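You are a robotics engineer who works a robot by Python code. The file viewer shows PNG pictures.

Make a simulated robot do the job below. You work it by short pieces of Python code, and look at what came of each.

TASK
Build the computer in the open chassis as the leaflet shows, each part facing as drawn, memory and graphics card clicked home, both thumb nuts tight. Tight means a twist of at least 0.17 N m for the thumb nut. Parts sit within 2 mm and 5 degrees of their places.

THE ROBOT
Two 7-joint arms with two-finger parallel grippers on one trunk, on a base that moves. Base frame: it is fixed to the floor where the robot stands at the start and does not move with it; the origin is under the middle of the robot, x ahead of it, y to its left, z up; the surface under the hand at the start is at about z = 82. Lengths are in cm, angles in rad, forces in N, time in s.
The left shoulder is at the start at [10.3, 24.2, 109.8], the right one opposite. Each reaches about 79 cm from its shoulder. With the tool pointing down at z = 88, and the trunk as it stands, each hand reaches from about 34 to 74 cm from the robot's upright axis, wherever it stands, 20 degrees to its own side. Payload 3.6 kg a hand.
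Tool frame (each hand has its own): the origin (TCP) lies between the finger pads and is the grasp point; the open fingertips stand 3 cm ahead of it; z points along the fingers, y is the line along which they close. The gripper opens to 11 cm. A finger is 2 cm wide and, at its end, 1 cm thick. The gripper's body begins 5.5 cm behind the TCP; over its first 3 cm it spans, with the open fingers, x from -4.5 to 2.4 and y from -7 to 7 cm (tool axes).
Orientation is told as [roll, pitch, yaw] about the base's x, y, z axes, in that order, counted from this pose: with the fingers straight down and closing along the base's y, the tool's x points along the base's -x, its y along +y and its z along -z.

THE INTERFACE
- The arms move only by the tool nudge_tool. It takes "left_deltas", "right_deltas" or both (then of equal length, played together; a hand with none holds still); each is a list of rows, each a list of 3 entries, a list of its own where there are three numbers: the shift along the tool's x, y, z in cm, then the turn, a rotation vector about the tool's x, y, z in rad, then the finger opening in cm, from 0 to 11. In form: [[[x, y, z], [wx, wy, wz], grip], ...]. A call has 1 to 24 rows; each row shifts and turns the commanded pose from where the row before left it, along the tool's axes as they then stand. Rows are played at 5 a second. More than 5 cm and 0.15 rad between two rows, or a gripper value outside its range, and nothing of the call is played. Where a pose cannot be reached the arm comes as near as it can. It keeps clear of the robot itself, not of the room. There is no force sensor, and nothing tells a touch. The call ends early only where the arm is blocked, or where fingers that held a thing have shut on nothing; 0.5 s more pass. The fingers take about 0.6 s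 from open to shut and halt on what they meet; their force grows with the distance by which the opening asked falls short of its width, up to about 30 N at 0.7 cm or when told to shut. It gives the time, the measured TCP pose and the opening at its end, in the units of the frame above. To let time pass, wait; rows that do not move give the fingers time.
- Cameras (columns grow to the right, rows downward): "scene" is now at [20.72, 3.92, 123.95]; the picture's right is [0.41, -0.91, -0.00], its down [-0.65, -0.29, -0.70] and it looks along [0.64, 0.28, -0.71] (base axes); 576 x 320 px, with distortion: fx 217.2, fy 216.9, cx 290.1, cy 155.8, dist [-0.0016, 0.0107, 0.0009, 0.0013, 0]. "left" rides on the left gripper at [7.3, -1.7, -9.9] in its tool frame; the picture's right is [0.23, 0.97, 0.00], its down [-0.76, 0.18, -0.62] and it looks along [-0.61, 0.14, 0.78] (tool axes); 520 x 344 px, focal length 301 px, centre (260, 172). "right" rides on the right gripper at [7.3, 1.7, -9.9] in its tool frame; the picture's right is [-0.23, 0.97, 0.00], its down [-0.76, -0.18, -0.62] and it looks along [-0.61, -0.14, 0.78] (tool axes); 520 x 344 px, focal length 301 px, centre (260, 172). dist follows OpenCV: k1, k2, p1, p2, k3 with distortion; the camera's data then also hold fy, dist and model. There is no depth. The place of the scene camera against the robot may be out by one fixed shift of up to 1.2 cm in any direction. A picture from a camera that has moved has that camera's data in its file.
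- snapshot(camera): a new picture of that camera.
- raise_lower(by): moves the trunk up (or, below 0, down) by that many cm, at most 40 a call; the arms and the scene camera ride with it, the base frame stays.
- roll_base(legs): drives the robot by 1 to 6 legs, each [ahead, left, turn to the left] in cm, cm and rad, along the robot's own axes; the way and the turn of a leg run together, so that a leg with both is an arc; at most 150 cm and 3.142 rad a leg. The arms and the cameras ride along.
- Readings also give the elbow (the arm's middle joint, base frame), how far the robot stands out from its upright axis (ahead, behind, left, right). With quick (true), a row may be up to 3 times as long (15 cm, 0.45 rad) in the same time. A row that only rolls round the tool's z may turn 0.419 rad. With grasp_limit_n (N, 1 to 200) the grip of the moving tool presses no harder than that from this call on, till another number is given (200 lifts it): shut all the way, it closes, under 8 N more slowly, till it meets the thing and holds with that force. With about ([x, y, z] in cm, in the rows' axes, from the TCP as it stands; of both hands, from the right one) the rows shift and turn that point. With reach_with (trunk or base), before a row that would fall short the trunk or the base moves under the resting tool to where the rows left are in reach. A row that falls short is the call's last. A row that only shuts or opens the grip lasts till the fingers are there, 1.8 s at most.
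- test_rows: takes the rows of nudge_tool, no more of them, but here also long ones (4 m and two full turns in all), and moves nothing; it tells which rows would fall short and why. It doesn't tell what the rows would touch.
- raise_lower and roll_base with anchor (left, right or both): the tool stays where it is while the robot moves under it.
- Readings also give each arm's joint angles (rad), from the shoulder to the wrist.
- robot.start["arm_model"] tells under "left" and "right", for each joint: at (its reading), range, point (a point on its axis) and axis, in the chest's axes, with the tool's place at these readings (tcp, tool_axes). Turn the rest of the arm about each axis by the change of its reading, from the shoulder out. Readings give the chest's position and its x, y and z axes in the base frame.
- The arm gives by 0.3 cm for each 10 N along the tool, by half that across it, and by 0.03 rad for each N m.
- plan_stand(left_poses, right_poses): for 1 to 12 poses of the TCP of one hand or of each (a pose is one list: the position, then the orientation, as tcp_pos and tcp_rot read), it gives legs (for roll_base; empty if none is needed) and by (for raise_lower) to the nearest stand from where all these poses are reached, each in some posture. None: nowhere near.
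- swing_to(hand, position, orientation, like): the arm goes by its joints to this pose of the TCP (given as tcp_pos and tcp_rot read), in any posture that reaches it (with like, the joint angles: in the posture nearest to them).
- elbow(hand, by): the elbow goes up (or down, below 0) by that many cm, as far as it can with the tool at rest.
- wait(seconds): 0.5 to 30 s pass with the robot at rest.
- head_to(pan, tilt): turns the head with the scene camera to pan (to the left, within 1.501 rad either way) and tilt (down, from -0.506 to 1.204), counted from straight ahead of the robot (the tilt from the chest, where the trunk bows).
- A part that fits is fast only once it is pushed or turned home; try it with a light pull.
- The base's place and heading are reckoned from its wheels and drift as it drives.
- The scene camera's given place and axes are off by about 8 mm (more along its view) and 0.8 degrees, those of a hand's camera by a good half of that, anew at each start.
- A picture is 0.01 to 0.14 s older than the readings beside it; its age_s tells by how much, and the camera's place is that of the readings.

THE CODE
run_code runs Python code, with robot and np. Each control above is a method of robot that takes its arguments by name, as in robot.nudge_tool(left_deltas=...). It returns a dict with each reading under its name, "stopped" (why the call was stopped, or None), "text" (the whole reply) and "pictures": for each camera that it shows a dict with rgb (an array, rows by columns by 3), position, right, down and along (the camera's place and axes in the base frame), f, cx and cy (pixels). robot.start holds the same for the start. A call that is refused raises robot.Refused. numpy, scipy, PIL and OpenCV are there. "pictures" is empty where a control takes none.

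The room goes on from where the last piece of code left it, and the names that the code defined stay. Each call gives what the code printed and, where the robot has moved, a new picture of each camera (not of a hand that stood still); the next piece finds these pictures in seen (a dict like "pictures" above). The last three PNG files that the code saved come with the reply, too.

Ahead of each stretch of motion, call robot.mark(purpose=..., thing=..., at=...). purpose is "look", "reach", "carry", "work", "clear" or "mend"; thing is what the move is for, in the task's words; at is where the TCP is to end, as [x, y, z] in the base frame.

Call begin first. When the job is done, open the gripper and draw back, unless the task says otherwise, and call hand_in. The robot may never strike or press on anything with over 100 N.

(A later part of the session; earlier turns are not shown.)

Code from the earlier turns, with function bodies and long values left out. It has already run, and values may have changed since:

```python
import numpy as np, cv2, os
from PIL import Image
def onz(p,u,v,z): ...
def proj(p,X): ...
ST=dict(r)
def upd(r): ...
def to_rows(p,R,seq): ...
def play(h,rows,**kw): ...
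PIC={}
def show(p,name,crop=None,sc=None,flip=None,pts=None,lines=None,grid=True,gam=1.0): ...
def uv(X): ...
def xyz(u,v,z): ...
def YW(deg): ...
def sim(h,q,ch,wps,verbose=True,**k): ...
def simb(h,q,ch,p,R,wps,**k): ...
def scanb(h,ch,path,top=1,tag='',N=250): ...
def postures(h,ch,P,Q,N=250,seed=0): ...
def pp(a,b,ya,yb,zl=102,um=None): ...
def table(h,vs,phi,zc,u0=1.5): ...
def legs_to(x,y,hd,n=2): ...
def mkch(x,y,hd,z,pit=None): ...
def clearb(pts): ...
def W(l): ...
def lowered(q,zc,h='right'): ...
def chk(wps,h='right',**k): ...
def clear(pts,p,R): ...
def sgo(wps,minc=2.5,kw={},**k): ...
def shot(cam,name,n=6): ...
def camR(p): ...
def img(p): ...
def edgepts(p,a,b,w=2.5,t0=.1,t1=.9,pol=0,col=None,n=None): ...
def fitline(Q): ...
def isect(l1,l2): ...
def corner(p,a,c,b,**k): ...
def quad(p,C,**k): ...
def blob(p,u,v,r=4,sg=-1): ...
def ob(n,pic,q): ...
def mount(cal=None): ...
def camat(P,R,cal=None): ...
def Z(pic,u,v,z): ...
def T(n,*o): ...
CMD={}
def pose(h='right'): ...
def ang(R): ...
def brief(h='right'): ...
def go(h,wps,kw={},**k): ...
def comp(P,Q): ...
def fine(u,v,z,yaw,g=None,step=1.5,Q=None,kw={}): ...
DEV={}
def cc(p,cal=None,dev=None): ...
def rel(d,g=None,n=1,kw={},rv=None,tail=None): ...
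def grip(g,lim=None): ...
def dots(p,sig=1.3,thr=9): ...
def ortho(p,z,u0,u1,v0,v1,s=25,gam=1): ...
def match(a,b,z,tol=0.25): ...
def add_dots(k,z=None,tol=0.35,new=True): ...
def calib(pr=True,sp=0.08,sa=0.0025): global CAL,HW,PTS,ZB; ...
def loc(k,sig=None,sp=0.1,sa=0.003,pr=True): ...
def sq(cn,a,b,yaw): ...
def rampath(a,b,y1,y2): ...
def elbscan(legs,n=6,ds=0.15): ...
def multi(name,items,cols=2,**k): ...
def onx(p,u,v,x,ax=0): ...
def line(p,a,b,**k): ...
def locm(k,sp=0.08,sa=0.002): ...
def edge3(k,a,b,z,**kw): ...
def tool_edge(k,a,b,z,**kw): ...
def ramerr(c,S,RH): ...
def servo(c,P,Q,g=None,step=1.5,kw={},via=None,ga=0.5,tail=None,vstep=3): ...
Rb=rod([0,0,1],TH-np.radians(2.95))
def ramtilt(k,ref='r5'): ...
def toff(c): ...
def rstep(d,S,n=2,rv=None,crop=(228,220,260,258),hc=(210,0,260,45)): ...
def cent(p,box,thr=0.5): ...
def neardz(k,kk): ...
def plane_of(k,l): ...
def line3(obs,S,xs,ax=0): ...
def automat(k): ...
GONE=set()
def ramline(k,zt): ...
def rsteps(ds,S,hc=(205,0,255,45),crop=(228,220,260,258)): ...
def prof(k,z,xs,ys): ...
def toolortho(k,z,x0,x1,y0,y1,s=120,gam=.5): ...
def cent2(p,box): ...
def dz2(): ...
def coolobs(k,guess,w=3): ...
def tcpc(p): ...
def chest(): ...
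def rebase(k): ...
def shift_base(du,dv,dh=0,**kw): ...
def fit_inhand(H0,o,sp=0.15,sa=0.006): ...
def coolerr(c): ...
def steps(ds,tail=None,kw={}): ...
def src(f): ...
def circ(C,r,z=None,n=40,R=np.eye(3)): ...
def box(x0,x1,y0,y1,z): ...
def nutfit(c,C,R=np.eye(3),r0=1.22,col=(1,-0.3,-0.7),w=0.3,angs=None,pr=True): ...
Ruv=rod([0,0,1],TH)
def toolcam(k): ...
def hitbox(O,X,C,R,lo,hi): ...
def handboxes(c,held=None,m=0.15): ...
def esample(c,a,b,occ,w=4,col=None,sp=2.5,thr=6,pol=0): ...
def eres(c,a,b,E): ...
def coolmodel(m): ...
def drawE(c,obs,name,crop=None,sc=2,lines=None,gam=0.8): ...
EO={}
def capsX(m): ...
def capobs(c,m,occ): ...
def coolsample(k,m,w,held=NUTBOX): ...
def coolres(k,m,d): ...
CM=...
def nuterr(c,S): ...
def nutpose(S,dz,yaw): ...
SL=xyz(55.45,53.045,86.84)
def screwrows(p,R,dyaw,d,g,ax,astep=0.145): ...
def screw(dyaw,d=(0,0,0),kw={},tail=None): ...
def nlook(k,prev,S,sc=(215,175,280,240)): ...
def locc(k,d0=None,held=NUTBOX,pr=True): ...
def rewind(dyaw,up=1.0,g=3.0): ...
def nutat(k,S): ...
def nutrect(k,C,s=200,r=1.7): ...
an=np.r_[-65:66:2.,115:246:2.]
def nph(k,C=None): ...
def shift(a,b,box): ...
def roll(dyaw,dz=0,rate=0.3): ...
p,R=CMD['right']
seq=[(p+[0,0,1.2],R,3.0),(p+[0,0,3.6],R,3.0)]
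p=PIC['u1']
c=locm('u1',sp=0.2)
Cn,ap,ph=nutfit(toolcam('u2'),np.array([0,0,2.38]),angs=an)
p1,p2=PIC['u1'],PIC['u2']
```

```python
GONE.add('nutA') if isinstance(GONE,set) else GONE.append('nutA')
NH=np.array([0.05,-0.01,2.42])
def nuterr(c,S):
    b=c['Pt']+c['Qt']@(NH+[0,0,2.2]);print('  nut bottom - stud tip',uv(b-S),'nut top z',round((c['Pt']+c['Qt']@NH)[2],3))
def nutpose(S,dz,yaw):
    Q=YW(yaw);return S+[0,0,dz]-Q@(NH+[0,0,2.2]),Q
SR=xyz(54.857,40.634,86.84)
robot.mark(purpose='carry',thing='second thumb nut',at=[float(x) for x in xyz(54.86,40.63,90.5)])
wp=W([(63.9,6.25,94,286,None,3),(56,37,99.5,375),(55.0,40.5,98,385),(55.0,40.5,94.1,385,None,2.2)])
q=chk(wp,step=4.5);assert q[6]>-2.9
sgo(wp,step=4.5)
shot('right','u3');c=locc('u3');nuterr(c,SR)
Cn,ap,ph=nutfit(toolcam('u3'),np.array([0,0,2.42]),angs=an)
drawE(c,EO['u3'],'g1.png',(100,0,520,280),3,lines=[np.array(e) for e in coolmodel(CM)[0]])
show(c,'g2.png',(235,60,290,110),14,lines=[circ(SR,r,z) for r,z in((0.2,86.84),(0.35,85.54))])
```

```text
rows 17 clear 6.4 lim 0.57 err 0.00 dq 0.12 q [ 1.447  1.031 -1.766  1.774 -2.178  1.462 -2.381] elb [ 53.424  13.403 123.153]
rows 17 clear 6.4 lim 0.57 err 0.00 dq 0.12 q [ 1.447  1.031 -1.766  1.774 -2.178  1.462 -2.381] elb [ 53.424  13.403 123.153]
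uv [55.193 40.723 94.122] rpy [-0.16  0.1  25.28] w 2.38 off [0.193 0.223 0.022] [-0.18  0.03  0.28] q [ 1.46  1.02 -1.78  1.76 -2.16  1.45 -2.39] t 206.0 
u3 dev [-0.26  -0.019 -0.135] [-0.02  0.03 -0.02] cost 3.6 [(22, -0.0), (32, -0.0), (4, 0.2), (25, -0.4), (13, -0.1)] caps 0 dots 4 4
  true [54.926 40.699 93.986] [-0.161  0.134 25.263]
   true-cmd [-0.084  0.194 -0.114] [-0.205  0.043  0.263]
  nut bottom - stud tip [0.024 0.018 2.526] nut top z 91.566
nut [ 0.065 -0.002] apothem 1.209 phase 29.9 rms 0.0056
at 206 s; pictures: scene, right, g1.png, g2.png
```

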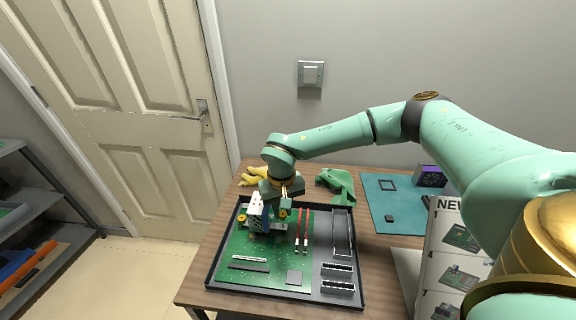

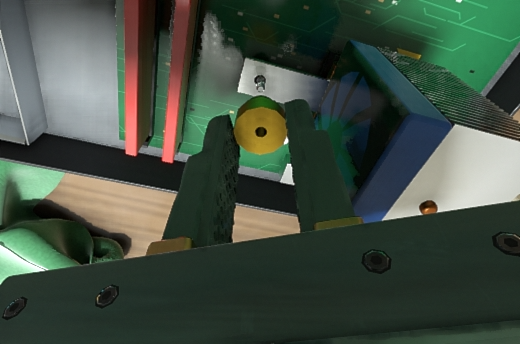

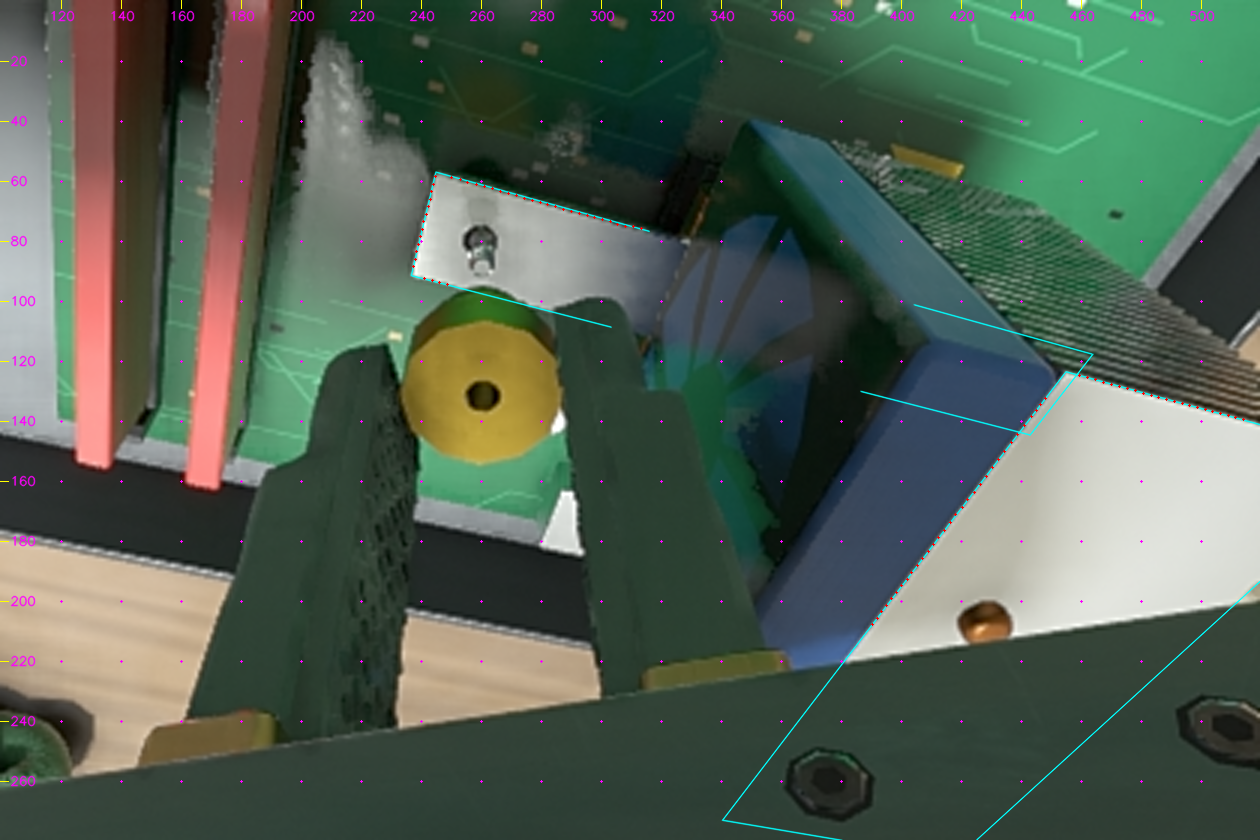

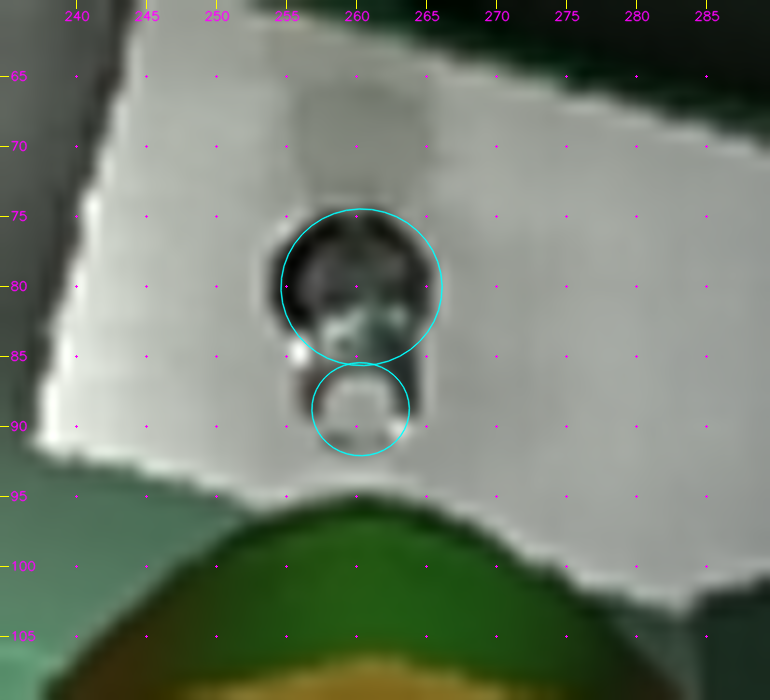

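```python
servo(c,*nutpose(SR,0.3,413),step=0.7)
shot('right','u4');c=locc('u4');nuterr(c,SR)
drawE(c,EO['u4'],'g1.png',(100,0,520,280),2,lines=[np.array(e) for e in coolmodel(CM)[0]])
```

```text
uv [55.107 40.572 91.879] rpy [-0.23 -0.02 53.28] w 2.38 off [0.153 0.091 0.006] [-0.23 -0.17  0.41] q [ 1.46  1.   -1.85  1.73 -2.15  1.37 -2.83] t 207.4 
u4 dev [-0.185 -0.015 -0.027] [-0.01  0.04 -0.01] cost 3.1 [(15, 0.2), (15, 0.2)] caps 0 dots 13 16
  true [54.911 40.555 91.853] [-0.205  0.012 53.27 ]
   true-cmd [-0.046  0.071 -0.021] [-0.227 -0.142  0.401]
  nut bottom - stud tip [ 0.045 -0.136  0.393] nut top z 89.433
at 207 s; pictures: scene, right, g1.png
```

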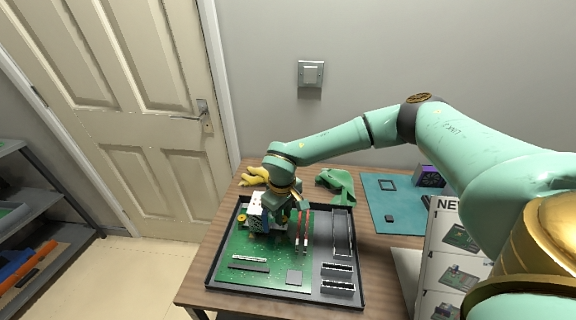

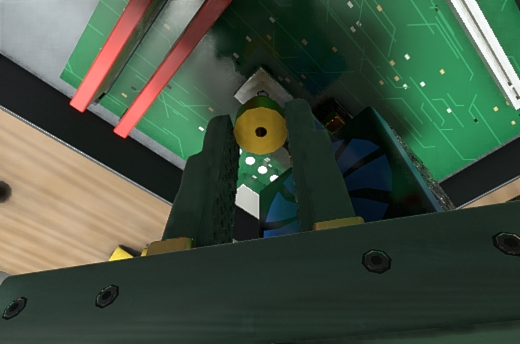

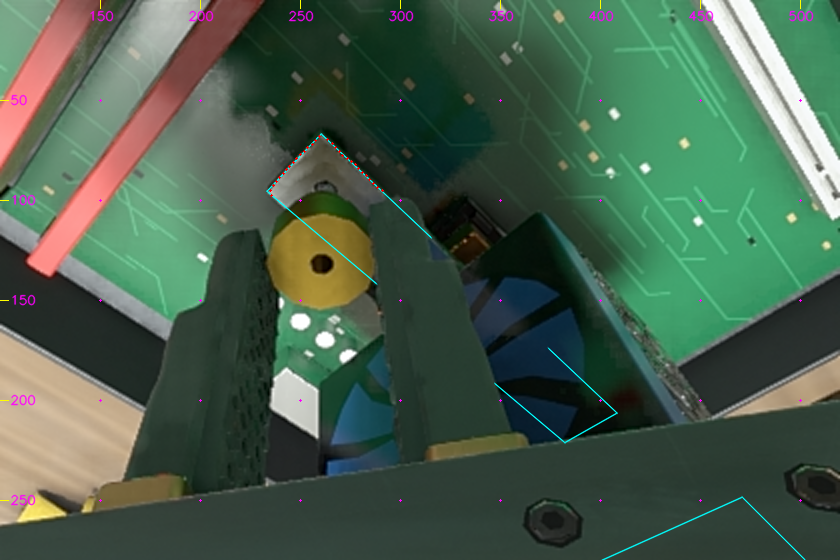

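```python
steps([(-0.04,0.13,-0.15),(-0.04,0.13,-0.45),(-0.04,0.13,-0.75)])
shot('right','u5');c=locc('u5');nuterr(c,SR)
```

```text
uv [55.109 40.552 91.07 ] rpy [-0.04 -0.07 53.15] w 2.38 off [ 0.196 -0.059 -0.054] [-0.08 -0.05  0.28] q [ 1.44  0.99 -1.85  1.72 -2.15  1.35 -2.83] t 208.4 
u5 dev [-0.157  0.072  0.069] [-0.03  0.08  0.06] cost 10.6 [(11, 0.6), (15, 0.5)] caps 0 dots 13 17
  true [54.93  40.615 91.139] [ 0.001  0.011 53.209]
   true-cmd [0.017 0.005 0.016] [-0.111  0.028  0.341]
  nut bottom - stud tip [ 0.05  -0.065 -0.321] nut top z 88.719
at 208 s; pictures: scene, right
```

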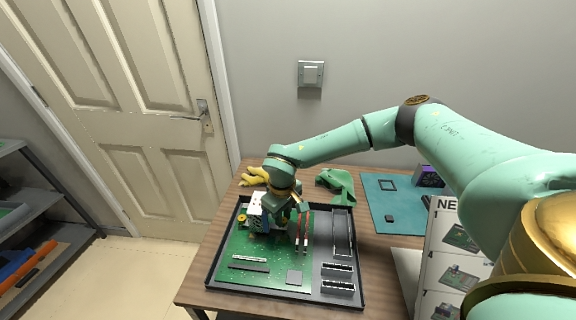

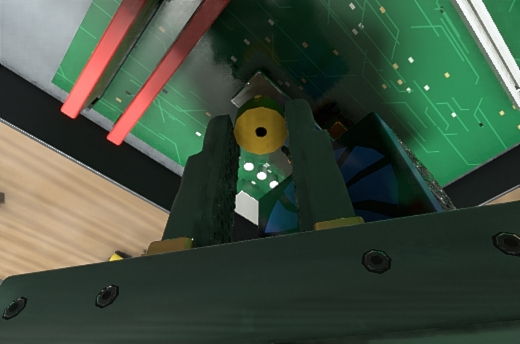

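```python
steps([(-0.03,0.04,-0.3),(-0.03,0.04,-0.6),(-0.03,0.04,-0.83)])
shot('right','u6');c=locc('u6');nuterr(c,SR);nph('u6')
```

```text
uv [54.928 40.681 90.625] rpy [-0.06 -0.1  53.16] w 2.38 off [0.045 0.029 0.331] [-0.06 -0.09  0.29] q [ 1.43  0.98 -1.85  1.7  -2.14  1.33 -2.83] t 209.3 
u6 dev [-0.062 -0.037 -0.031] [-0.01  0.05 -0.02] cost 8.4 [(4, 0.5), (9, 0.4)] caps 0 dots 14 18
  true [54.853 40.641 90.594] [-0.032 -0.067 53.136]
   true-cmd [-0.029 -0.012  0.3  ] [-0.065 -0.043  0.267]
  nut bottom - stud tip [-0.02  -0.036 -0.866] nut top z 88.174
nut [0.063 0.026] apothem 1.199 phase 29.6 rms 0.0042
nut [0.06  0.029] apothem 1.203 phase 29.8 rms 0.0049
   world phase 23.3
at 209 s; pictures: scene, right
```

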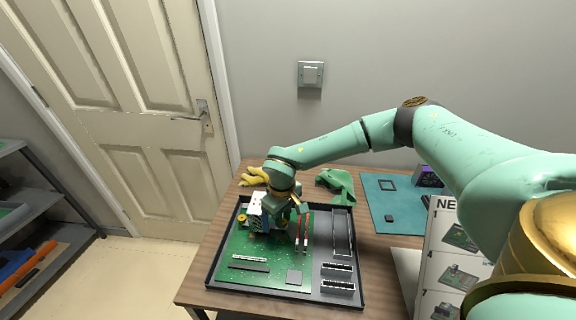

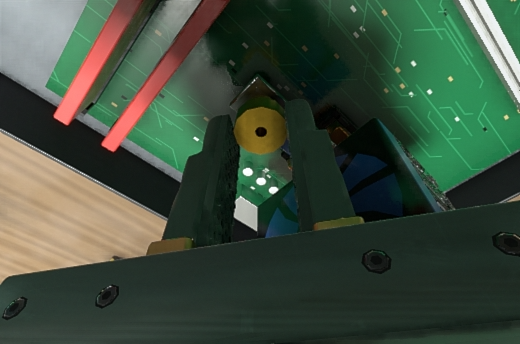

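```python
P_=uv(CMD['right'][0])
q=chk(W([(*P_,300),(*P_,180),(*P_,73)]));assert sim.res[:,0].min()>3
roll(-336,0.1,0.36)
shot('right','u7');c=locc('u7');nuterr(c,SR);nph('u7');Cn,ph=nutat('u7',SR)
```

```text
rows 43 clear -0.4 lim 0.15 err 0.00 dq 0.13 q [ 0.722  0.883 -0.87   1.696 -2.712  1.881  2.716] elb [ 48.919  12.406 111.408]
Traceback (most recent call last):
  File "code157", line 2, in <module>
    q=chk(W([(*P_,300),(*P_,180),(*P_,73)]));assert sim.res[:,0].min()>3
                                                    ^^^^^^^^^^^^^^^^^^^^
AssertionError
at 209 s; pictures: none, as the robot has not moved
```

```python
elbscan([[(*P_,300),(*P_,170)],[(*P_,120)],[(*P_,80)]],n=8,ds=0.15)
print(uv(np.array(ST['right_elbow'])) if 'right_elbow' in ST else [k for k in ST])
```

```text
-4.2 | C-0.9 M0.00 E0.8 D0.09 | C-0.8 M0.00 E1.0 D0.10 | C-0.7 M0.00 E1.0 D0.10 [ 0.6   0.8  -0.66  1.7  -2.86  2.03  2.44]
 -3.2 | C-0.9 M0.08 E0.0 D0.09 | C-0.9 M0.00 E0.9 D0.10 | C-0.7 M0.00 E1.0 D0.10 [ 0.6   0.8  -0.66  1.7  -2.86  2.03  2.44]
 -2.1 | C0.1 M0.11 E0.0 D0.09 | C-0.9 M0.04 E0.0 D0.09 | C-0.9 M0.00 E0.9 D0.10 [ 0.6   0.8  -0.66  1.7  -2.86  2.03  2.44]
 -1.1 | C1.5 M0.14 E0.0 D0.09 | C-0.2 M0.17 E0.0 D0.09 | C-0.9 M0.04 E0.0 D0.09 [ 0.64  0.83 -0.74  1.7  -2.82  1.97  2.51]
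  0.0 | C3.1 M0.17 E0.0 D0.10 | C1.3 M0.27 E0.0 D0.09 | C-0.1 M0.17 E0.0 D0.09 [ 0.74  0.89 -0.9   1.7  -2.69  1.86  2.61]
  1.1 | C4.7 M0.20 E0.0 D0.10 | C2.9 M0.36 E0.0 D0.09 | C1.4 M0.28 E0.0 D0.09 [ 0.84  0.94 -1.05  1.7  -2.58  1.76  2.7 ]
  2.2 | C6.2 M0.23 E0.0 D0.10 | C4.5 M0.44 E0.0 D0.09 | C3.1 M0.24 E0.0 D0.09 [ 0.95  0.96 -1.2   1.7  -2.49  1.67  2.77]
  3.3 | C7.6 M0.26 E0.0 D0.10 | C6.1 M0.52 E0.0 D0.09 | C4.8 M0.18 E0.0 D0.09 [ 1.05  0.98 -1.35  1.7  -2.4   1.59  2.83]
  4.4 | C9.1 M0.28 E0.0 D0.10 | C7.7 M0.59 E0.0 D0.09 | C6.5 M0.12 E0.0 D0.09 [ 1.16  0.99 -1.49  1.7  -2.33  1.52  2.88]
  5.6 | C10.7 M0.22 E0.0 D0.10 | C9.3 M0.66 E0.0 D0.09 | C8.2 M0.08 E0.0 D0.10 [ 1.27  0.99 -1.64  1.7  -2.25  1.44  2.93]
  6.7 | C12.3 M0.13 E0.0 D0.10 | C11.1 M0.56 E0.0 D0.09 | C10.0 M0.03 E0.0 D0.10 [ 1.39  0.98 -1.8   1.7  -2.17  1.35  2.98]
  7.8 | C14.3 M0.04 E0.0 D0.10 | C13.1 M0.39 E0.0 D0.09 | C12.1 M0.00 E0.3 D0.10 [ 1.52  0.96 -1.99  1.7  -2.08  1.25  3.  ]
[ 53.218  14.911 122.24 ]
at 209 s; pictures: none, as the robot has not moved
```

```python
cmd_old=CMD['right']
upd(robot.elbow(hand='right',by=4.0));brief();print(uv(np.array(ST['right_elbow'])))
shot('right','u7');c=locc('u7');nuterr(c,SR);nph('u7')
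q=chk(W([(*P_,300),(*P_,180),(*P_,80)]));assert sim.res[:,0].min()>3
roll(-332,-0.1,0.36);print(uv(np.array(ST['right_elbow'])))
shot('right','u8');c=locc('u8');nuterr(c,SR);nph('u8');Cn,ph=nutat('u8',SR)
```

```text
uv [54.926 40.573 90.61 ] rpy [-0.04 -0.22 53.09] w 2.38 off [ 0.043 -0.079  0.316] [ 0.05 -0.14  0.22] q [ 1.69  0.91 -2.22  1.71 -1.95  1.12 -2.72] t 210.4 
[ 54.003  16.844 126.03 ]
u7 dev [-0.086  0.037 -0.06 ] [ 0.04 -0.02 -0.04] cost 8.7 [(11, -1.0)] caps 0 dots 14 18
  true [54.844 40.621 90.549] [-0.03  -0.265 53.052]
   true-cmd [-0.037 -0.033  0.256] [ 0.1   -0.152  0.183]
  nut bottom - stud tip [-0.02  -0.044 -0.911] nut top z 88.129
nut [0.051 0.024] apothem 1.202 phase 29.7 rms 0.0044
nut [0.047 0.025] apothem 1.205 phase 29.0 rms 0.0045
   world phase 24.0
rows 42 clear 5.9 lim 0.14 err 0.00 dq 0.14 q [ 1.121  0.996 -1.44   1.71  -2.358  1.548  2.864] elb [ 52.204  13.147 117.903]
uv [54.967 40.667 90.337] rpy [-0.03  0.03 81.3 ] w 2.38 off [0.084 0.015 0.143] [-0.13  0.02  0.44] q [ 1.13  0.99 -1.44  1.7  -2.36  1.55  2.84] t 214.3 
[ 52.37   13.013 118.   ]
u8 dev [-0.119 -0.045  0.091] [ 0.02  0.   -0.03] cost 11.0 [(16, -1.2)] caps 0 dots 23 23
  true [54.848 40.628 90.428] [-0.021  0.008 81.271]
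   true-cmd [-0.034 -0.025  0.234] [-0.11   0.013  0.402]
  nut bottom - stud tip [-0.005 -0.058 -1.032] nut top z 88.008
nut [0.019 0.016] apothem 1.197 phase 28.2 rms 0.0046
nut [0.013 0.022] apothem 1.2 phase 28.1 rms 0.0063
   world phase 23.1
  nut top by stud axis [54.863 40.633 87.975]
nut [ 0.009 -0.016] apothem 1.207 phase 23.0 rms 0.008
  in tool [ 0.006 -0.025  2.453]
at 214 s; pictures: scene, right
```

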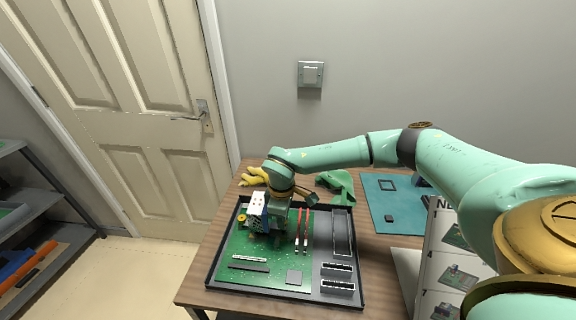

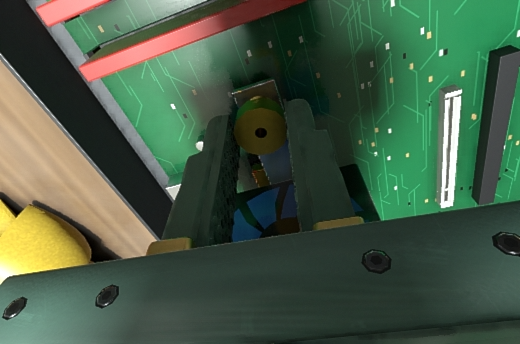

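```python
NU=[8]
def cyc(rw,rl,S,zt,dz=-0.15):
    rewind(rw,up=1.15);NU[0]+=1;k=f'u{NU[0]}'
    shot('right',k);c=locc(k,pr=False);Cn,ph=nutat(k,S);e=c['Qt'].T@(Cn-c['Pt']);assert np.abs(e[:2]).max()<0.3 and 3.1<e[2]<4.2
    servo(c,np.r_[S[:2],zt],None,step=0.5,tail=0)
    P_=uv(CMD['right'][0]);y=ang(CMD['right'][1])[2]+360;chk(W([(*P_,y-rl/3),(*P_,y-2*rl/3),(*P_,y-rl)]));assert sim.res[:,0].min()>3
    roll(-rl,dz,0.36);NU[0]+=1;k=f'u{NU[0]}'
    shot('right',k);c=locc(k);Cn,ph=nutat(k,S);nph(k);return c
c=cyc(340,343,SR,90.42)
c=cyc(343,343,SR,90.36)
```

```text
uv [55.042 40.727 91.266] rpy [-0.15 -0.17 61.5 ] w 2.98 off [ 0.159  0.076 -0.077] [-0.03 -0.19  0.63] q [ 1.7   0.92 -2.22  1.72 -1.95  1.13 -2.88] t 218.4 
  nut top by stud axis [54.854 40.637 87.995]
nut [-0.001 -0.008] apothem 1.217 phase 22.4 rms 0.0057
  in tool [0.136 0.097 3.239]
uv [54.996 40.592 90.597] rpy [-0.05 -0.2  61.32] w 2.27 off [0.247 0.006 0.068] [ 0.05 -0.12  0.45] q [ 1.69  0.91 -2.22  1.71 -1.95  1.12 -2.86] t 219.5 
rows 43 clear 5.5 lim 0.11 err 0.00 dq 0.14 q [ 1.105  0.998 -1.41   1.719 -2.374  1.572  2.892] elb [ 52.089  12.929 117.644]
uv [54.844 40.63  90.413] rpy [-0.21 -0.13 77.9 ] w 2.26 off [0.094 0.044 0.034] [-0.01 -0.19  0.03] q [ 1.09  0.99 -1.4   1.71 -2.38  1.57  2.89] t 223.6 
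u10 dev [-0.028 -0.003  0.018] [-0.   -0.05  0.1 ] cost 4.4 [(12, 0.3)] caps 0 dots 23 23
  true [54.83  40.628 90.431] [-0.26  -0.145 78.002]
   true-cmd [0.078 0.046 0.052] [ 0.003 -0.244  0.133]
  nut top by stud axis [54.844 40.642 87.905]
nut [ 0.026 -0.014] apothem 1.2 phase 10.9 rms 0.0127
  in tool [-0.001 -0.027  2.526]
nut [0.054 0.021] apothem 1.186 phase 6.1 rms 0.006
nut [0.049 0.03 ] apothem 1.19 phase 5.8 rms 0.0073
   world phase 12.2
uv [54.991 40.6   91.5  ] rpy [-0.25  0.06 61.3 ] w 3.06 off [ 0.241  0.014 -0.029] [-0.28 -0.16  0.44] q [ 1.7   0.92 -2.2   1.72 -1.96  1.16 -2.88] t 227.8 
  nut top by stud axis [54.856 40.633 87.925]
nut [-0.001 -0.011] apothem 1.219 phase 10.7 rms 0.0052
  in tool [ 0.053 -0.047  3.607]
uv [55.001 40.411 90.246] rpy [-0.2  -0.08 61.17] w 2.39 off [ 0.225 -0.107 -0.111] [-0.13 -0.18  0.3 ] q [ 1.66  0.92 -2.2   1.71 -1.97  1.13 -2.86] t 229.6 
rows 43 clear 5.0 lim 0.12 err 0.00 dq 0.14 q [ 1.069  0.987 -1.37   1.713 -2.399  1.589  2.882] elb [ 52.027  12.776 117.154]
uv [54.997 40.474 90.274] rpy [-0.08  0.22 78.02] w 2.39 off [ 0.221 -0.044  0.067] [-0.33  0.01  0.15] q [ 1.07  0.99 -1.37  1.7  -2.4   1.58  2.87] t 233.6 
u12 dev [-0.18   0.008 -0.062] [ 0.02 -0.01 -0.01] cost 6.8 [(10, 0.0)] caps 0 dots 23 23
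  true [54.818 40.486 90.212] [-0.079  0.203 78.01 ]
   true-cmd [ 0.044 -0.029  0.005] [-0.311 -0.009  0.142]
  nut top by stud axis [54.853 40.636 87.83 ]
nut [ 0.017 -0.016] apothem 1.208 phase 25.7 rms 0.0081
  in tool [-0.15  -0.019  2.382]
nut [-0.161  0.007] apothem 1.203 phase 23.3 rms 0.0086
nut [-0.165  0.011] apothem 1.205 phase 23.3 rms 0.011
   world phase 24.7
at 234 s; pictures: scene, right
```

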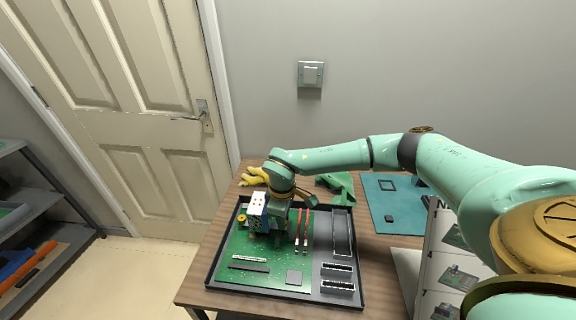

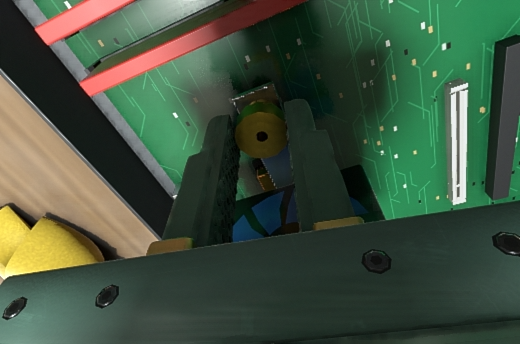

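```python
c=cyc(343,343,SR,90.33)
```

```text
uv [55.093 40.653 91.265] rpy [-0.14 -0.24 61.46] w 3.0 off [ 0.317  0.136 -0.093] [ 0.04 -0.21  0.59] q [ 1.68  0.93 -2.18  1.72 -1.98  1.16 -2.88] t 237.7 
  nut top by stud axis [54.863 40.629 87.85 ]
nut [ 0.001 -0.009] apothem 1.217 phase 25.8 rms 0.0051
  in tool [-0.028  0.069  3.385]
uv [55.053 40.649 90.419] rpy [-0.19  0.05 60.95] w 2.37 off [ 0.32   0.058 -0.034] [-0.24 -0.11  0.08] q [ 1.65  0.92 -2.17  1.7  -1.97  1.14 -2.87] t 239.1 
rows 43 clear 4.8 lim 0.13 err 0.00 dq 0.14 q [ 1.047  0.986 -1.342  1.713 -2.414  1.603  2.87 ] elb [ 51.832  12.792 116.967]
uv [54.88  40.632 90.291] rpy [-0.35  0.15 78.22] w 2.24 off [ 0.147  0.041 -0.012] [-0.32 -0.27  0.36] q [ 1.06  0.99 -1.36  1.71 -2.41  1.59  2.87] t 243.2 
u14 dev [-0.068 -0.12  -0.071] [ 0.04  0.01 -0.1 ] cost 9.8 [(14, -0.5)] caps 0 dots 23 23
  true [54.808 40.522 90.22 ] [-0.331  0.118 78.126]
   true-cmd [ 0.079 -0.065 -0.083] [-0.266 -0.269  0.258]
  nut top by stud axis [54.864 40.631 87.76 ]
nut [-0.001 -0.013] apothem 1.203 phase 26.0 rms 0.0108
  in tool [-0.11 -0.02  2.46]
nut [-0.092  0.021] apothem 1.196 phase 22.3 rms 0.0057
nut [-0.1    0.027] apothem 1.201 phase 22.1 rms 0.0073
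   world phase 26.1
at 243 s; pictures: scene
```

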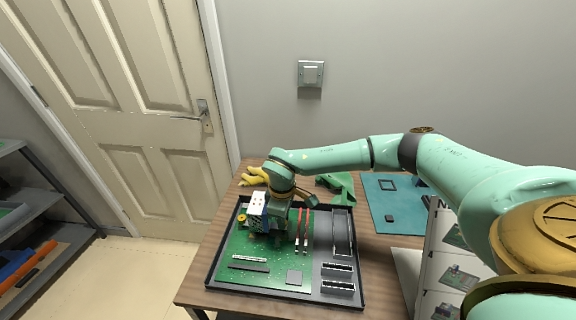

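```python
c=cyc(343,232,SR,90.3,dz=-0.12)
```

```text
uv [54.842 40.586 91.33 ] rpy [-0.03 -0.3  61.49] w 3.06 off [ 0.109 -0.006 -0.123] [ 0.15 -0.14  0.62] q [ 1.68  0.94 -2.17  1.74 -1.98  1.17 -2.88] t 247.3 
  nut top by stud axis [54.866 40.625 87.765]
nut [-0.002  0.003] apothem 1.221 phase 25.4 rms 0.0053
  in tool [-0.114 -0.092  3.632]
uv [55.094 40.749 90.361] rpy [-0.06 -0.23 61.16] w 2.39 off [0.225 0.082 0.004] [ 0.07 -0.13  0.3 ] q [ 1.65  0.92 -2.17  1.71 -1.98  1.14 -2.88] t 248.9 
rows 29 clear 8.1 lim 0.26 err 0.00 dq 0.14 q [ 1.274  0.999 -1.643  1.711 -2.256  1.445  1.032] elb [ 52.881  13.82  119.999]
uv [55.133 40.665 90.195] rpy [  -0.01   -0.04 -171.02] w 2.38 off [ 0.264 -0.001 -0.041] [-0.09  0.08  0.11] q [ 1.28  0.99 -1.66  1.7  -2.25  1.43  1.03] t 251.8 
u16 dev [-0.111 -0.032 -0.006] [ 0.02  0.11 -0.  ] cost 6.5 [(24, 0.0), (22, 0.5)] caps 0 dots 10 11
  true [54.994 40.638 90.189] [  -0.043   -0.139 -171.021]
   true-cmd [ 0.126 -0.022 -0.048] [-0.083  0.186  0.111]
  nut top by stud axis [54.859 40.666 87.695]
nut [-0.018 -0.029] apothem 1.216 phase 20.6 rms 0.0064
  in tool [-0.145 -0.021  2.494]
nut [-0.106  0.021] apothem 1.201 phase 18.4 rms 0.0044
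nut [-0.111  0.018] apothem 1.205 phase 17.9 rms 0.0053
   world phase 21.0
at 252 s; pictures: scene, right
```

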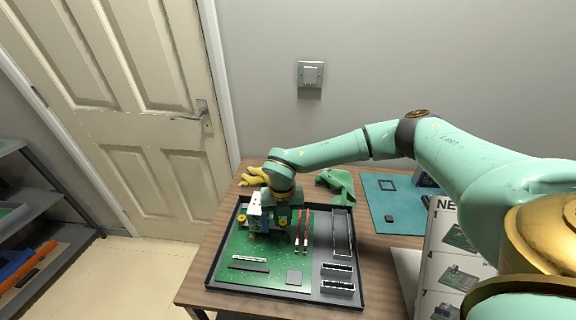

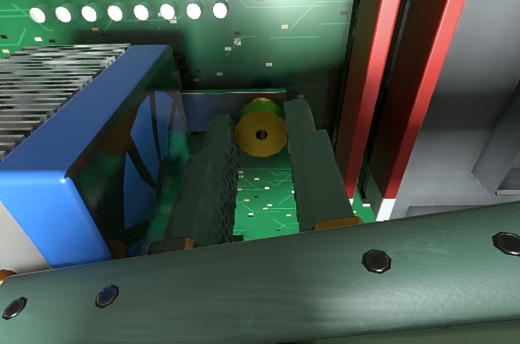

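```python
roll(-47,0,0.2)
shot('right','u17');c=locc('u17');Cn,ph=nutat('u17',SR);nph('u17')
Image.fromarray(np.hstack([nutrect(k,[-.06,-.015,2.45],150) for k in ['u16','u17']])).save('g2.png')
```

```text
uv [54.973 40.707 90.191] rpy [  0.15  -0.04 142.14] w 2.32 off [ 0.105  0.04  -0.046] [-0.19  0.17  0.27] q [ 1.17  0.99 -1.52  1.7  -2.32  1.51  1.8 ] t 253.1 
u17 dev [-0.074 -0.081 -0.073] [-0.    0.08  0.26] cost 37.7 [(5, -0.1), (6, 0.0)] caps 0 dots 18 22
  true [54.88  40.625 90.118] [  0.199  -0.098 142.398]
   true-cmd [ 0.013 -0.041 -0.118] [-0.204  0.235  0.53 ]
  nut top by stud axis [54.857 40.635 87.75 ]
nut [-0.004  0.002] apothem 1.201 phase 20.3 rms 0.0067
  in tool [-0.024 -0.002  2.368]
nut [-0.062  0.026] apothem 1.199 phase 1.7 rms 0.0045
nut [-0.067  0.026] apothem 1.201 phase 2.1 rms 0.0058
   world phase 20.3
at 253 s; pictures: scene, right, g2.png
```

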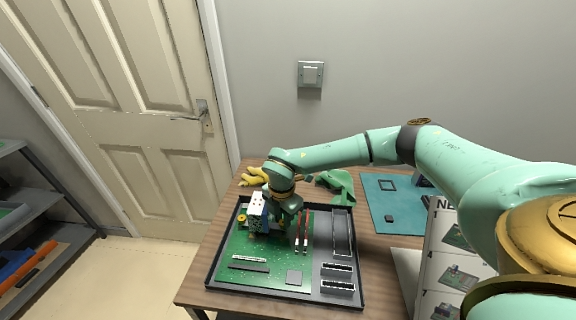

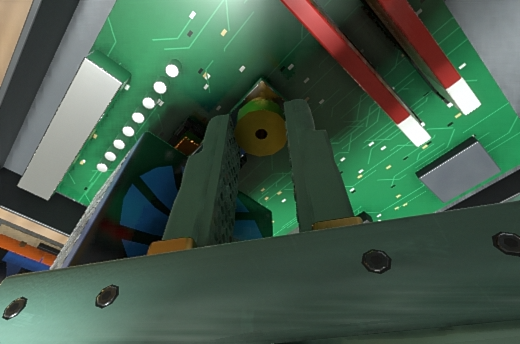

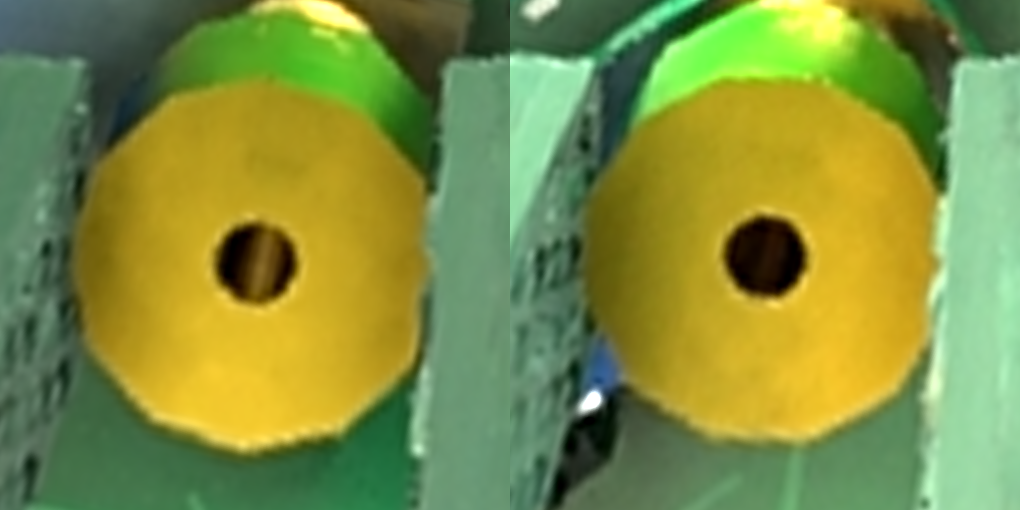

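```python
def views(X,dmax=45):
    out=[]
    for k in PIC:
        if PIC[k].get('cam')=='right':
            c=cc(k);q=proj(c,X)[0];d=np.linalg.norm(c['position']-X)
            if (X-c['position'])@c['along']>0 and 5<q[0]<515 and 5<q[1]<340 and d<dmax and not any(hitbox(c['position'],X[None],*B)[0] for B in handboxes(c)):
                out.append((k,int(q[0]),int(q[1]),int(d),'L' if k in DEV else '-',np.round(uv(c['position'])).astype(int).tolist()))
    return out
for n,X in[('bay1',(42,22,86)),('bay2',(37,22,86)),('trayN',(47.5,23,86)),('trayF',(62,22.3,86))]:
    print(n);[print('  ',v) for v in views(xyz(*X))]
```

```text
bay1
   ('c1', 222, 98, 40, 'L', [34, 25, 125])
   ('c2', 217, 100, 37, 'L', [34, 25, 122])
   ('k1', 436, 119, 35, 'L', [65, 19, 113])
   ('n1', 480, 154, 31, 'L', [64, 30, 107])
bay2
   ('c1', 247, 67, 39, 'L', [34, 25, 125])
   ('c2', 244, 67, 36, 'L', [34, 25, 122])
   ('k1', 467, 142, 38, 'L', [65, 19, 113])
   ('n1', 489, 190, 35, 'L', [64, 30, 107])
trayN
   ('c1', 202, 134, 41, 'L', [34, 25, 125])
   ('c2', 196, 139, 38, 'L', [34, 25, 122])
   ('k1', 389, 100, 31, 'L', [65, 19, 113])
   ('n1', 454, 110, 27, 'L', [64, 30, 107])
   ('r5', 480, 164, 25, 'L', [63, 34, 102])
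   ('r6', 495, 176, 23, 'L', [63, 34, 100])
   ('r7', 504, 190, 23, 'L', [63, 34, 99])
   ('n3', 416, 160, 27, 'L', [65, 31, 105])
   ('q5', 441, 169, 23, 'L', [63, 31, 102])
   ('q6', 461, 183, 22, 'L', [63, 32, 100])
   ('q7', 468, 191, 22, 'L', [63, 32, 100])
   ('co12', 440, 125, 33, 'L', [64, 38, 111])
trayF
   ('m1', 334, 16, 33, 'L', [52, 22, 119])
   ('n2', 279, 8, 21, 'L', [66, 21, 107])
   ('n4', 291, 19, 22, 'L', [67, 23, 108])
at 253 s; pictures: none, as the robot has not moved
```

```python
show(cc('c2'),'g1.png',(100,25,300,225),5,gam=0.8)
multi('g2.png',[('k1',(370,65,520,185),5),('n1',(410,85,520,225),5)],gam=0.8)
multi('g3.png',[('k1',None,1.4),('n1',None,1.4),('n2',None,1.4),('n4',None,1.4)],gam=0.8)
```

```text
at 253 s; pictures: g1.png, g2.png, g3.png
```

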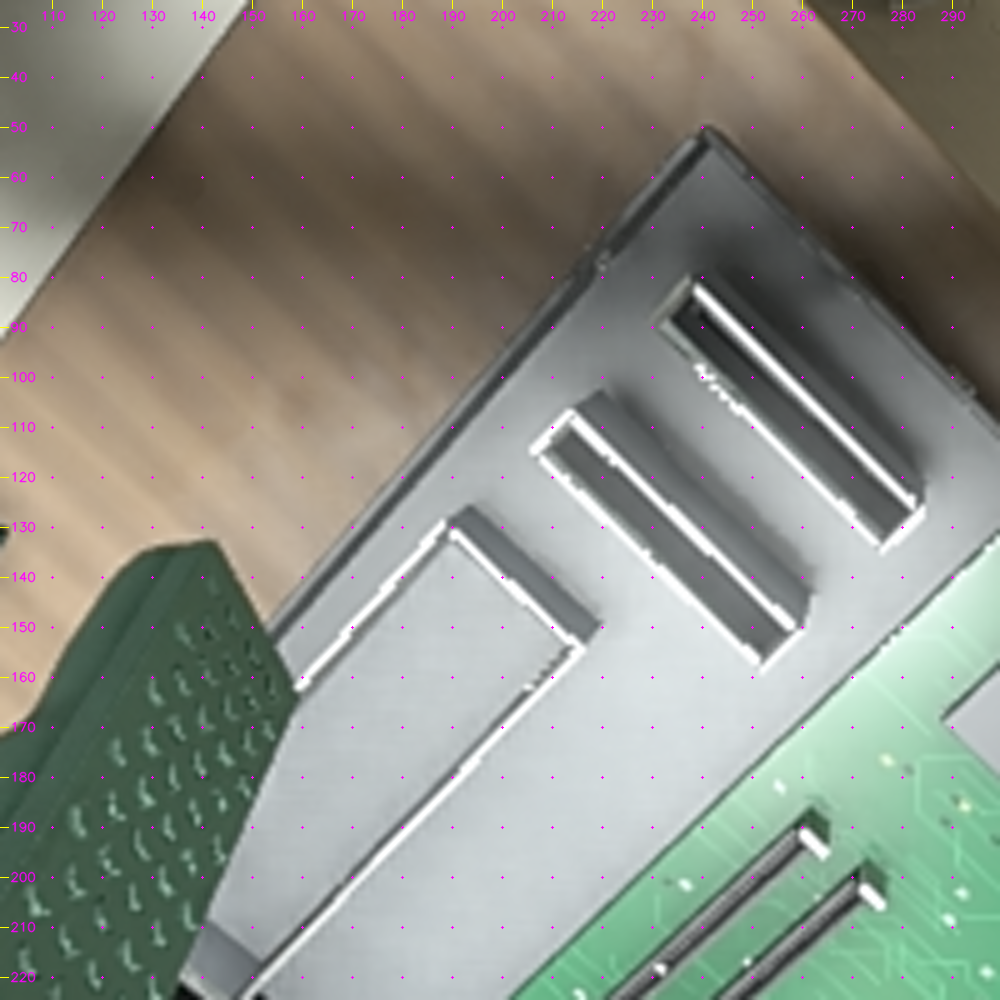

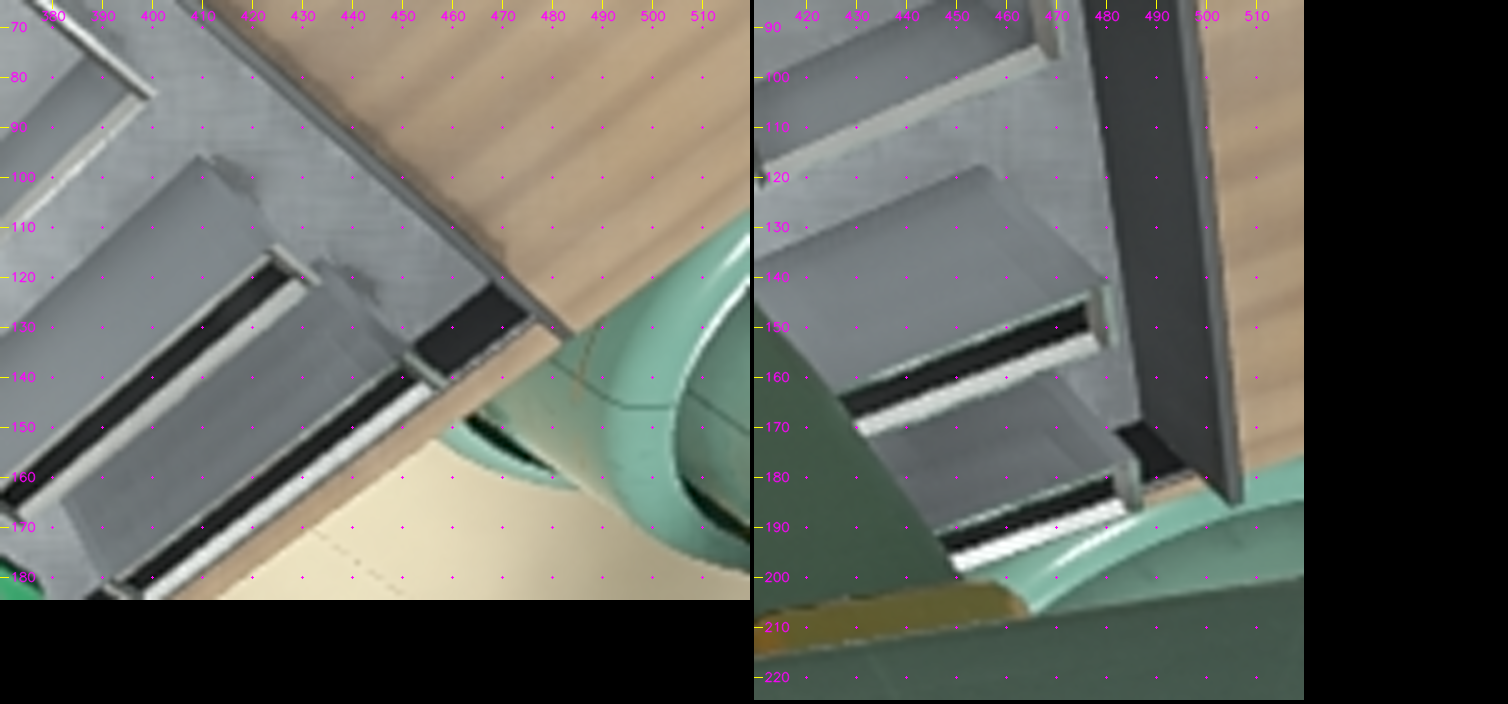

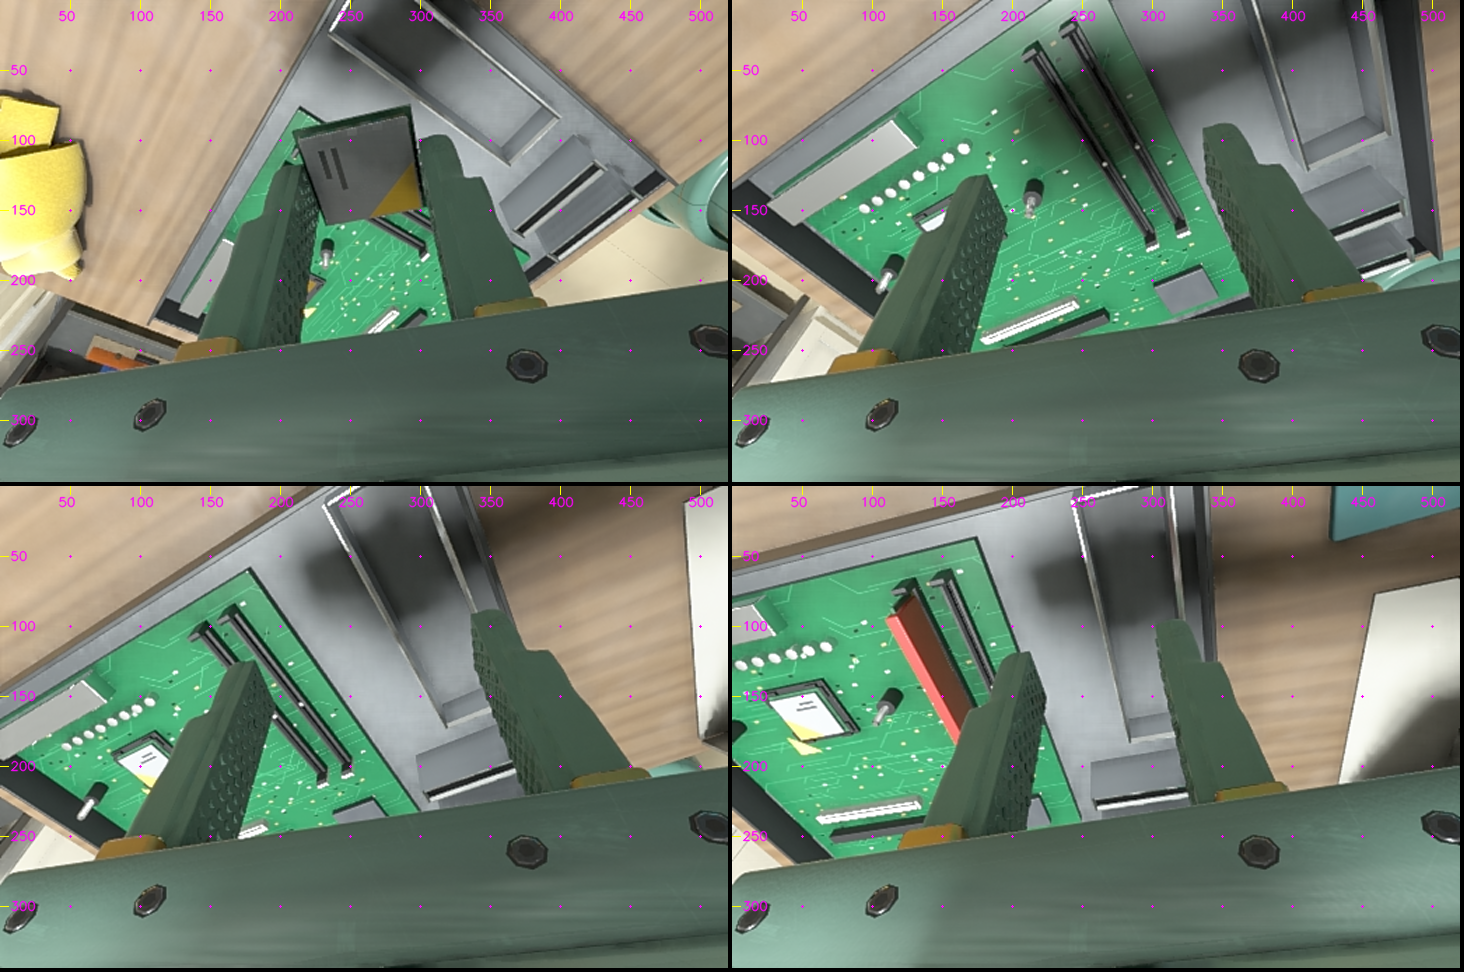

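```python
T('b1 FR',('c2',205.5,114.8),('k1',424,113),('n1',479,141))
T('b1 NR',('c2',213.5,106.3),('k1',433.5,120.5),('n1',481,154))
T('b2 FR',('c2',230,89),('k1',450,135),('n1',485,175.5))
T('b2 NR',('c2',237.8,80.3),('k1',460,142),('n1',487,187))
T('tr NR',('c2',189,128.5),('k1',401,83.5),('n1',470.5,96))
T('tr NL',('c2',217,154.3),('n1',411,122))
for n,q in[('b1NL',(260.3,150.2)),('b1FL',(251.8,158.8)),('b2NL',(284.8,126.3)),('b2FL',(276,135))]: print(n,Z('c2',*q,87.3))
print('trFL',Z('k1',234,23,85.9),Z('n2',230,15,85.9),Z('n4',241,9,85.9))
def rect(C,hx,hy,R=None,z=None):
    R=Rb if R is None else R;X=np.array(C)+np.array([[hx,hy,0],[-hx,hy,0],[-hx,-hy,0],[hx,-hy,0],[hx,hy,0]])@R.T
    if z is not None:X[:,2]=z
    return X
```

```text
b1 FR [44.066 22.061 86.547] [[0.4, 0.3], [0.3, 0.0], [0.4, -0.5]]
b1 NR [42.629 22.137 86.557] [[0.2, 0.1], [0.1, 0.3], [0.4, -0.6]]
b2 FR [39.84  22.295 86.501] [[-0.3, -0.0], [0.3, -0.2], [-0.7, 0.3]]
b2 NR [38.452 22.343 86.65 ] [[-0.3, -0.4], [-0.7, 0.2], [0.1, 0.2]]
tr NR [47.3   21.371 85.02 ] [[0.1, 0.0], [-0.2, -0.1], [0.4, 0.0]]
tr NL [47.558 26.016 85.067] [[-0.8, -0.4], [-1.3, 0.8]]
b1NL [42.747 29.615 87.3  ]
b1FL [44.256 29.565 87.3  ]
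b2NL [38.671 29.822 87.3  ]
b2FL [40.114 29.758 87.3  ]
trFL [63.303 24.987 85.9  ] [63.301 25.197 85.9  ] [63.45  25.271 85.9  ]
at 253 s; pictures: none, as the robot has not moved
```

```python
for n,q in[('b1NL',(260.3,150.2)),('b1FL',(251.8,158.8)),('b2NL',(284.8,126.3)),('b2FL',(276,135))]: print(n,Z('c2',*q,86.55))
print('trFL',Z('k1',234,23,85.03),Z('n2',230,15,85.03),Z('n4',241,9,85.03))
c=cc('c2')
B1=np.mean([onz(c,*q,86.55) for q in[(205.5,114.8),(213.5,106.3),(260.3,150.2),(251.8,158.8)]],0)
B2=np.mean([onz(c,*q,86.55) for q in[(230,89),(237.8,80.3),(284.8,126.3),(276,135)]],0)
print(uv(B1),uv(B2),Rb.T@(B1-B2))
TRY=xyz(47.43,23.69,85.04)+Rb@[7.83,0,0];print(uv(TRY))
ls=[rect(B1,.72,3.87),rect(B2,.72,3.87),rect(TRY,7.83,2.33)]
multi('g1.png',[('c2',(150,60,300,180),4),('k1',(220,0,500,200),3),('n4',(200,0,380,240),3),('co12',(370,0,490,180),4)],gam=0.8,lines=ls)
for n,X in[('drv1',(59.9,-24.9,92.6)),('drv2',(64.6,-24.9,92.6)),('gpuL',(80,-8,90.5)),('gpuR',(80,-22,90.5))]:
    print(n);[print('  ',v) for v in views(xyz(*X),60)]
```

```text
b1NL [42.943 29.716 86.55 ]
b1FL [44.485 29.665 86.55 ]
b2NL [38.779 29.927 86.55 ]
b2FL [40.253 29.863 86.55 ]
trFL [63.264 25.192 85.03 ] [63.194 25.353 85.03 ] [63.313 25.355 85.03 ]
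[43.534 25.873 86.55 ] [39.331 26.126 86.55 ] [ 4.21  -0.036  0.   ]
[55.25  23.287 85.04 ]
drv1
   ('m4', 39, 170, 21, 'L', [74, -17, 106])
   ('m9', 80, 131, 23, '-', [74, -17, 110])
drv2
   ('m3', 200, 187, 25, 'L', [73, -10, 111])
   ('m4', 115, 157, 18, 'L', [74, -17, 106])
   ('m5', 75, 239, 14, 'L', [74, -17, 101])
   ('m9', 146, 119, 21, '-', [74, -17, 110])
gpuL
   ('co2', 464, 9, 21, 'L', [85, 2, 108])
gpuR
   ('m4', 394, 34, 17, 'L', [74, -17, 106])
   ('m5', 456, 81, 12, 'L', [74, -17, 101])
   ('m9', 384, 15, 21, '-', [74, -17, 110])
at 253 s; pictures: g1.png
```

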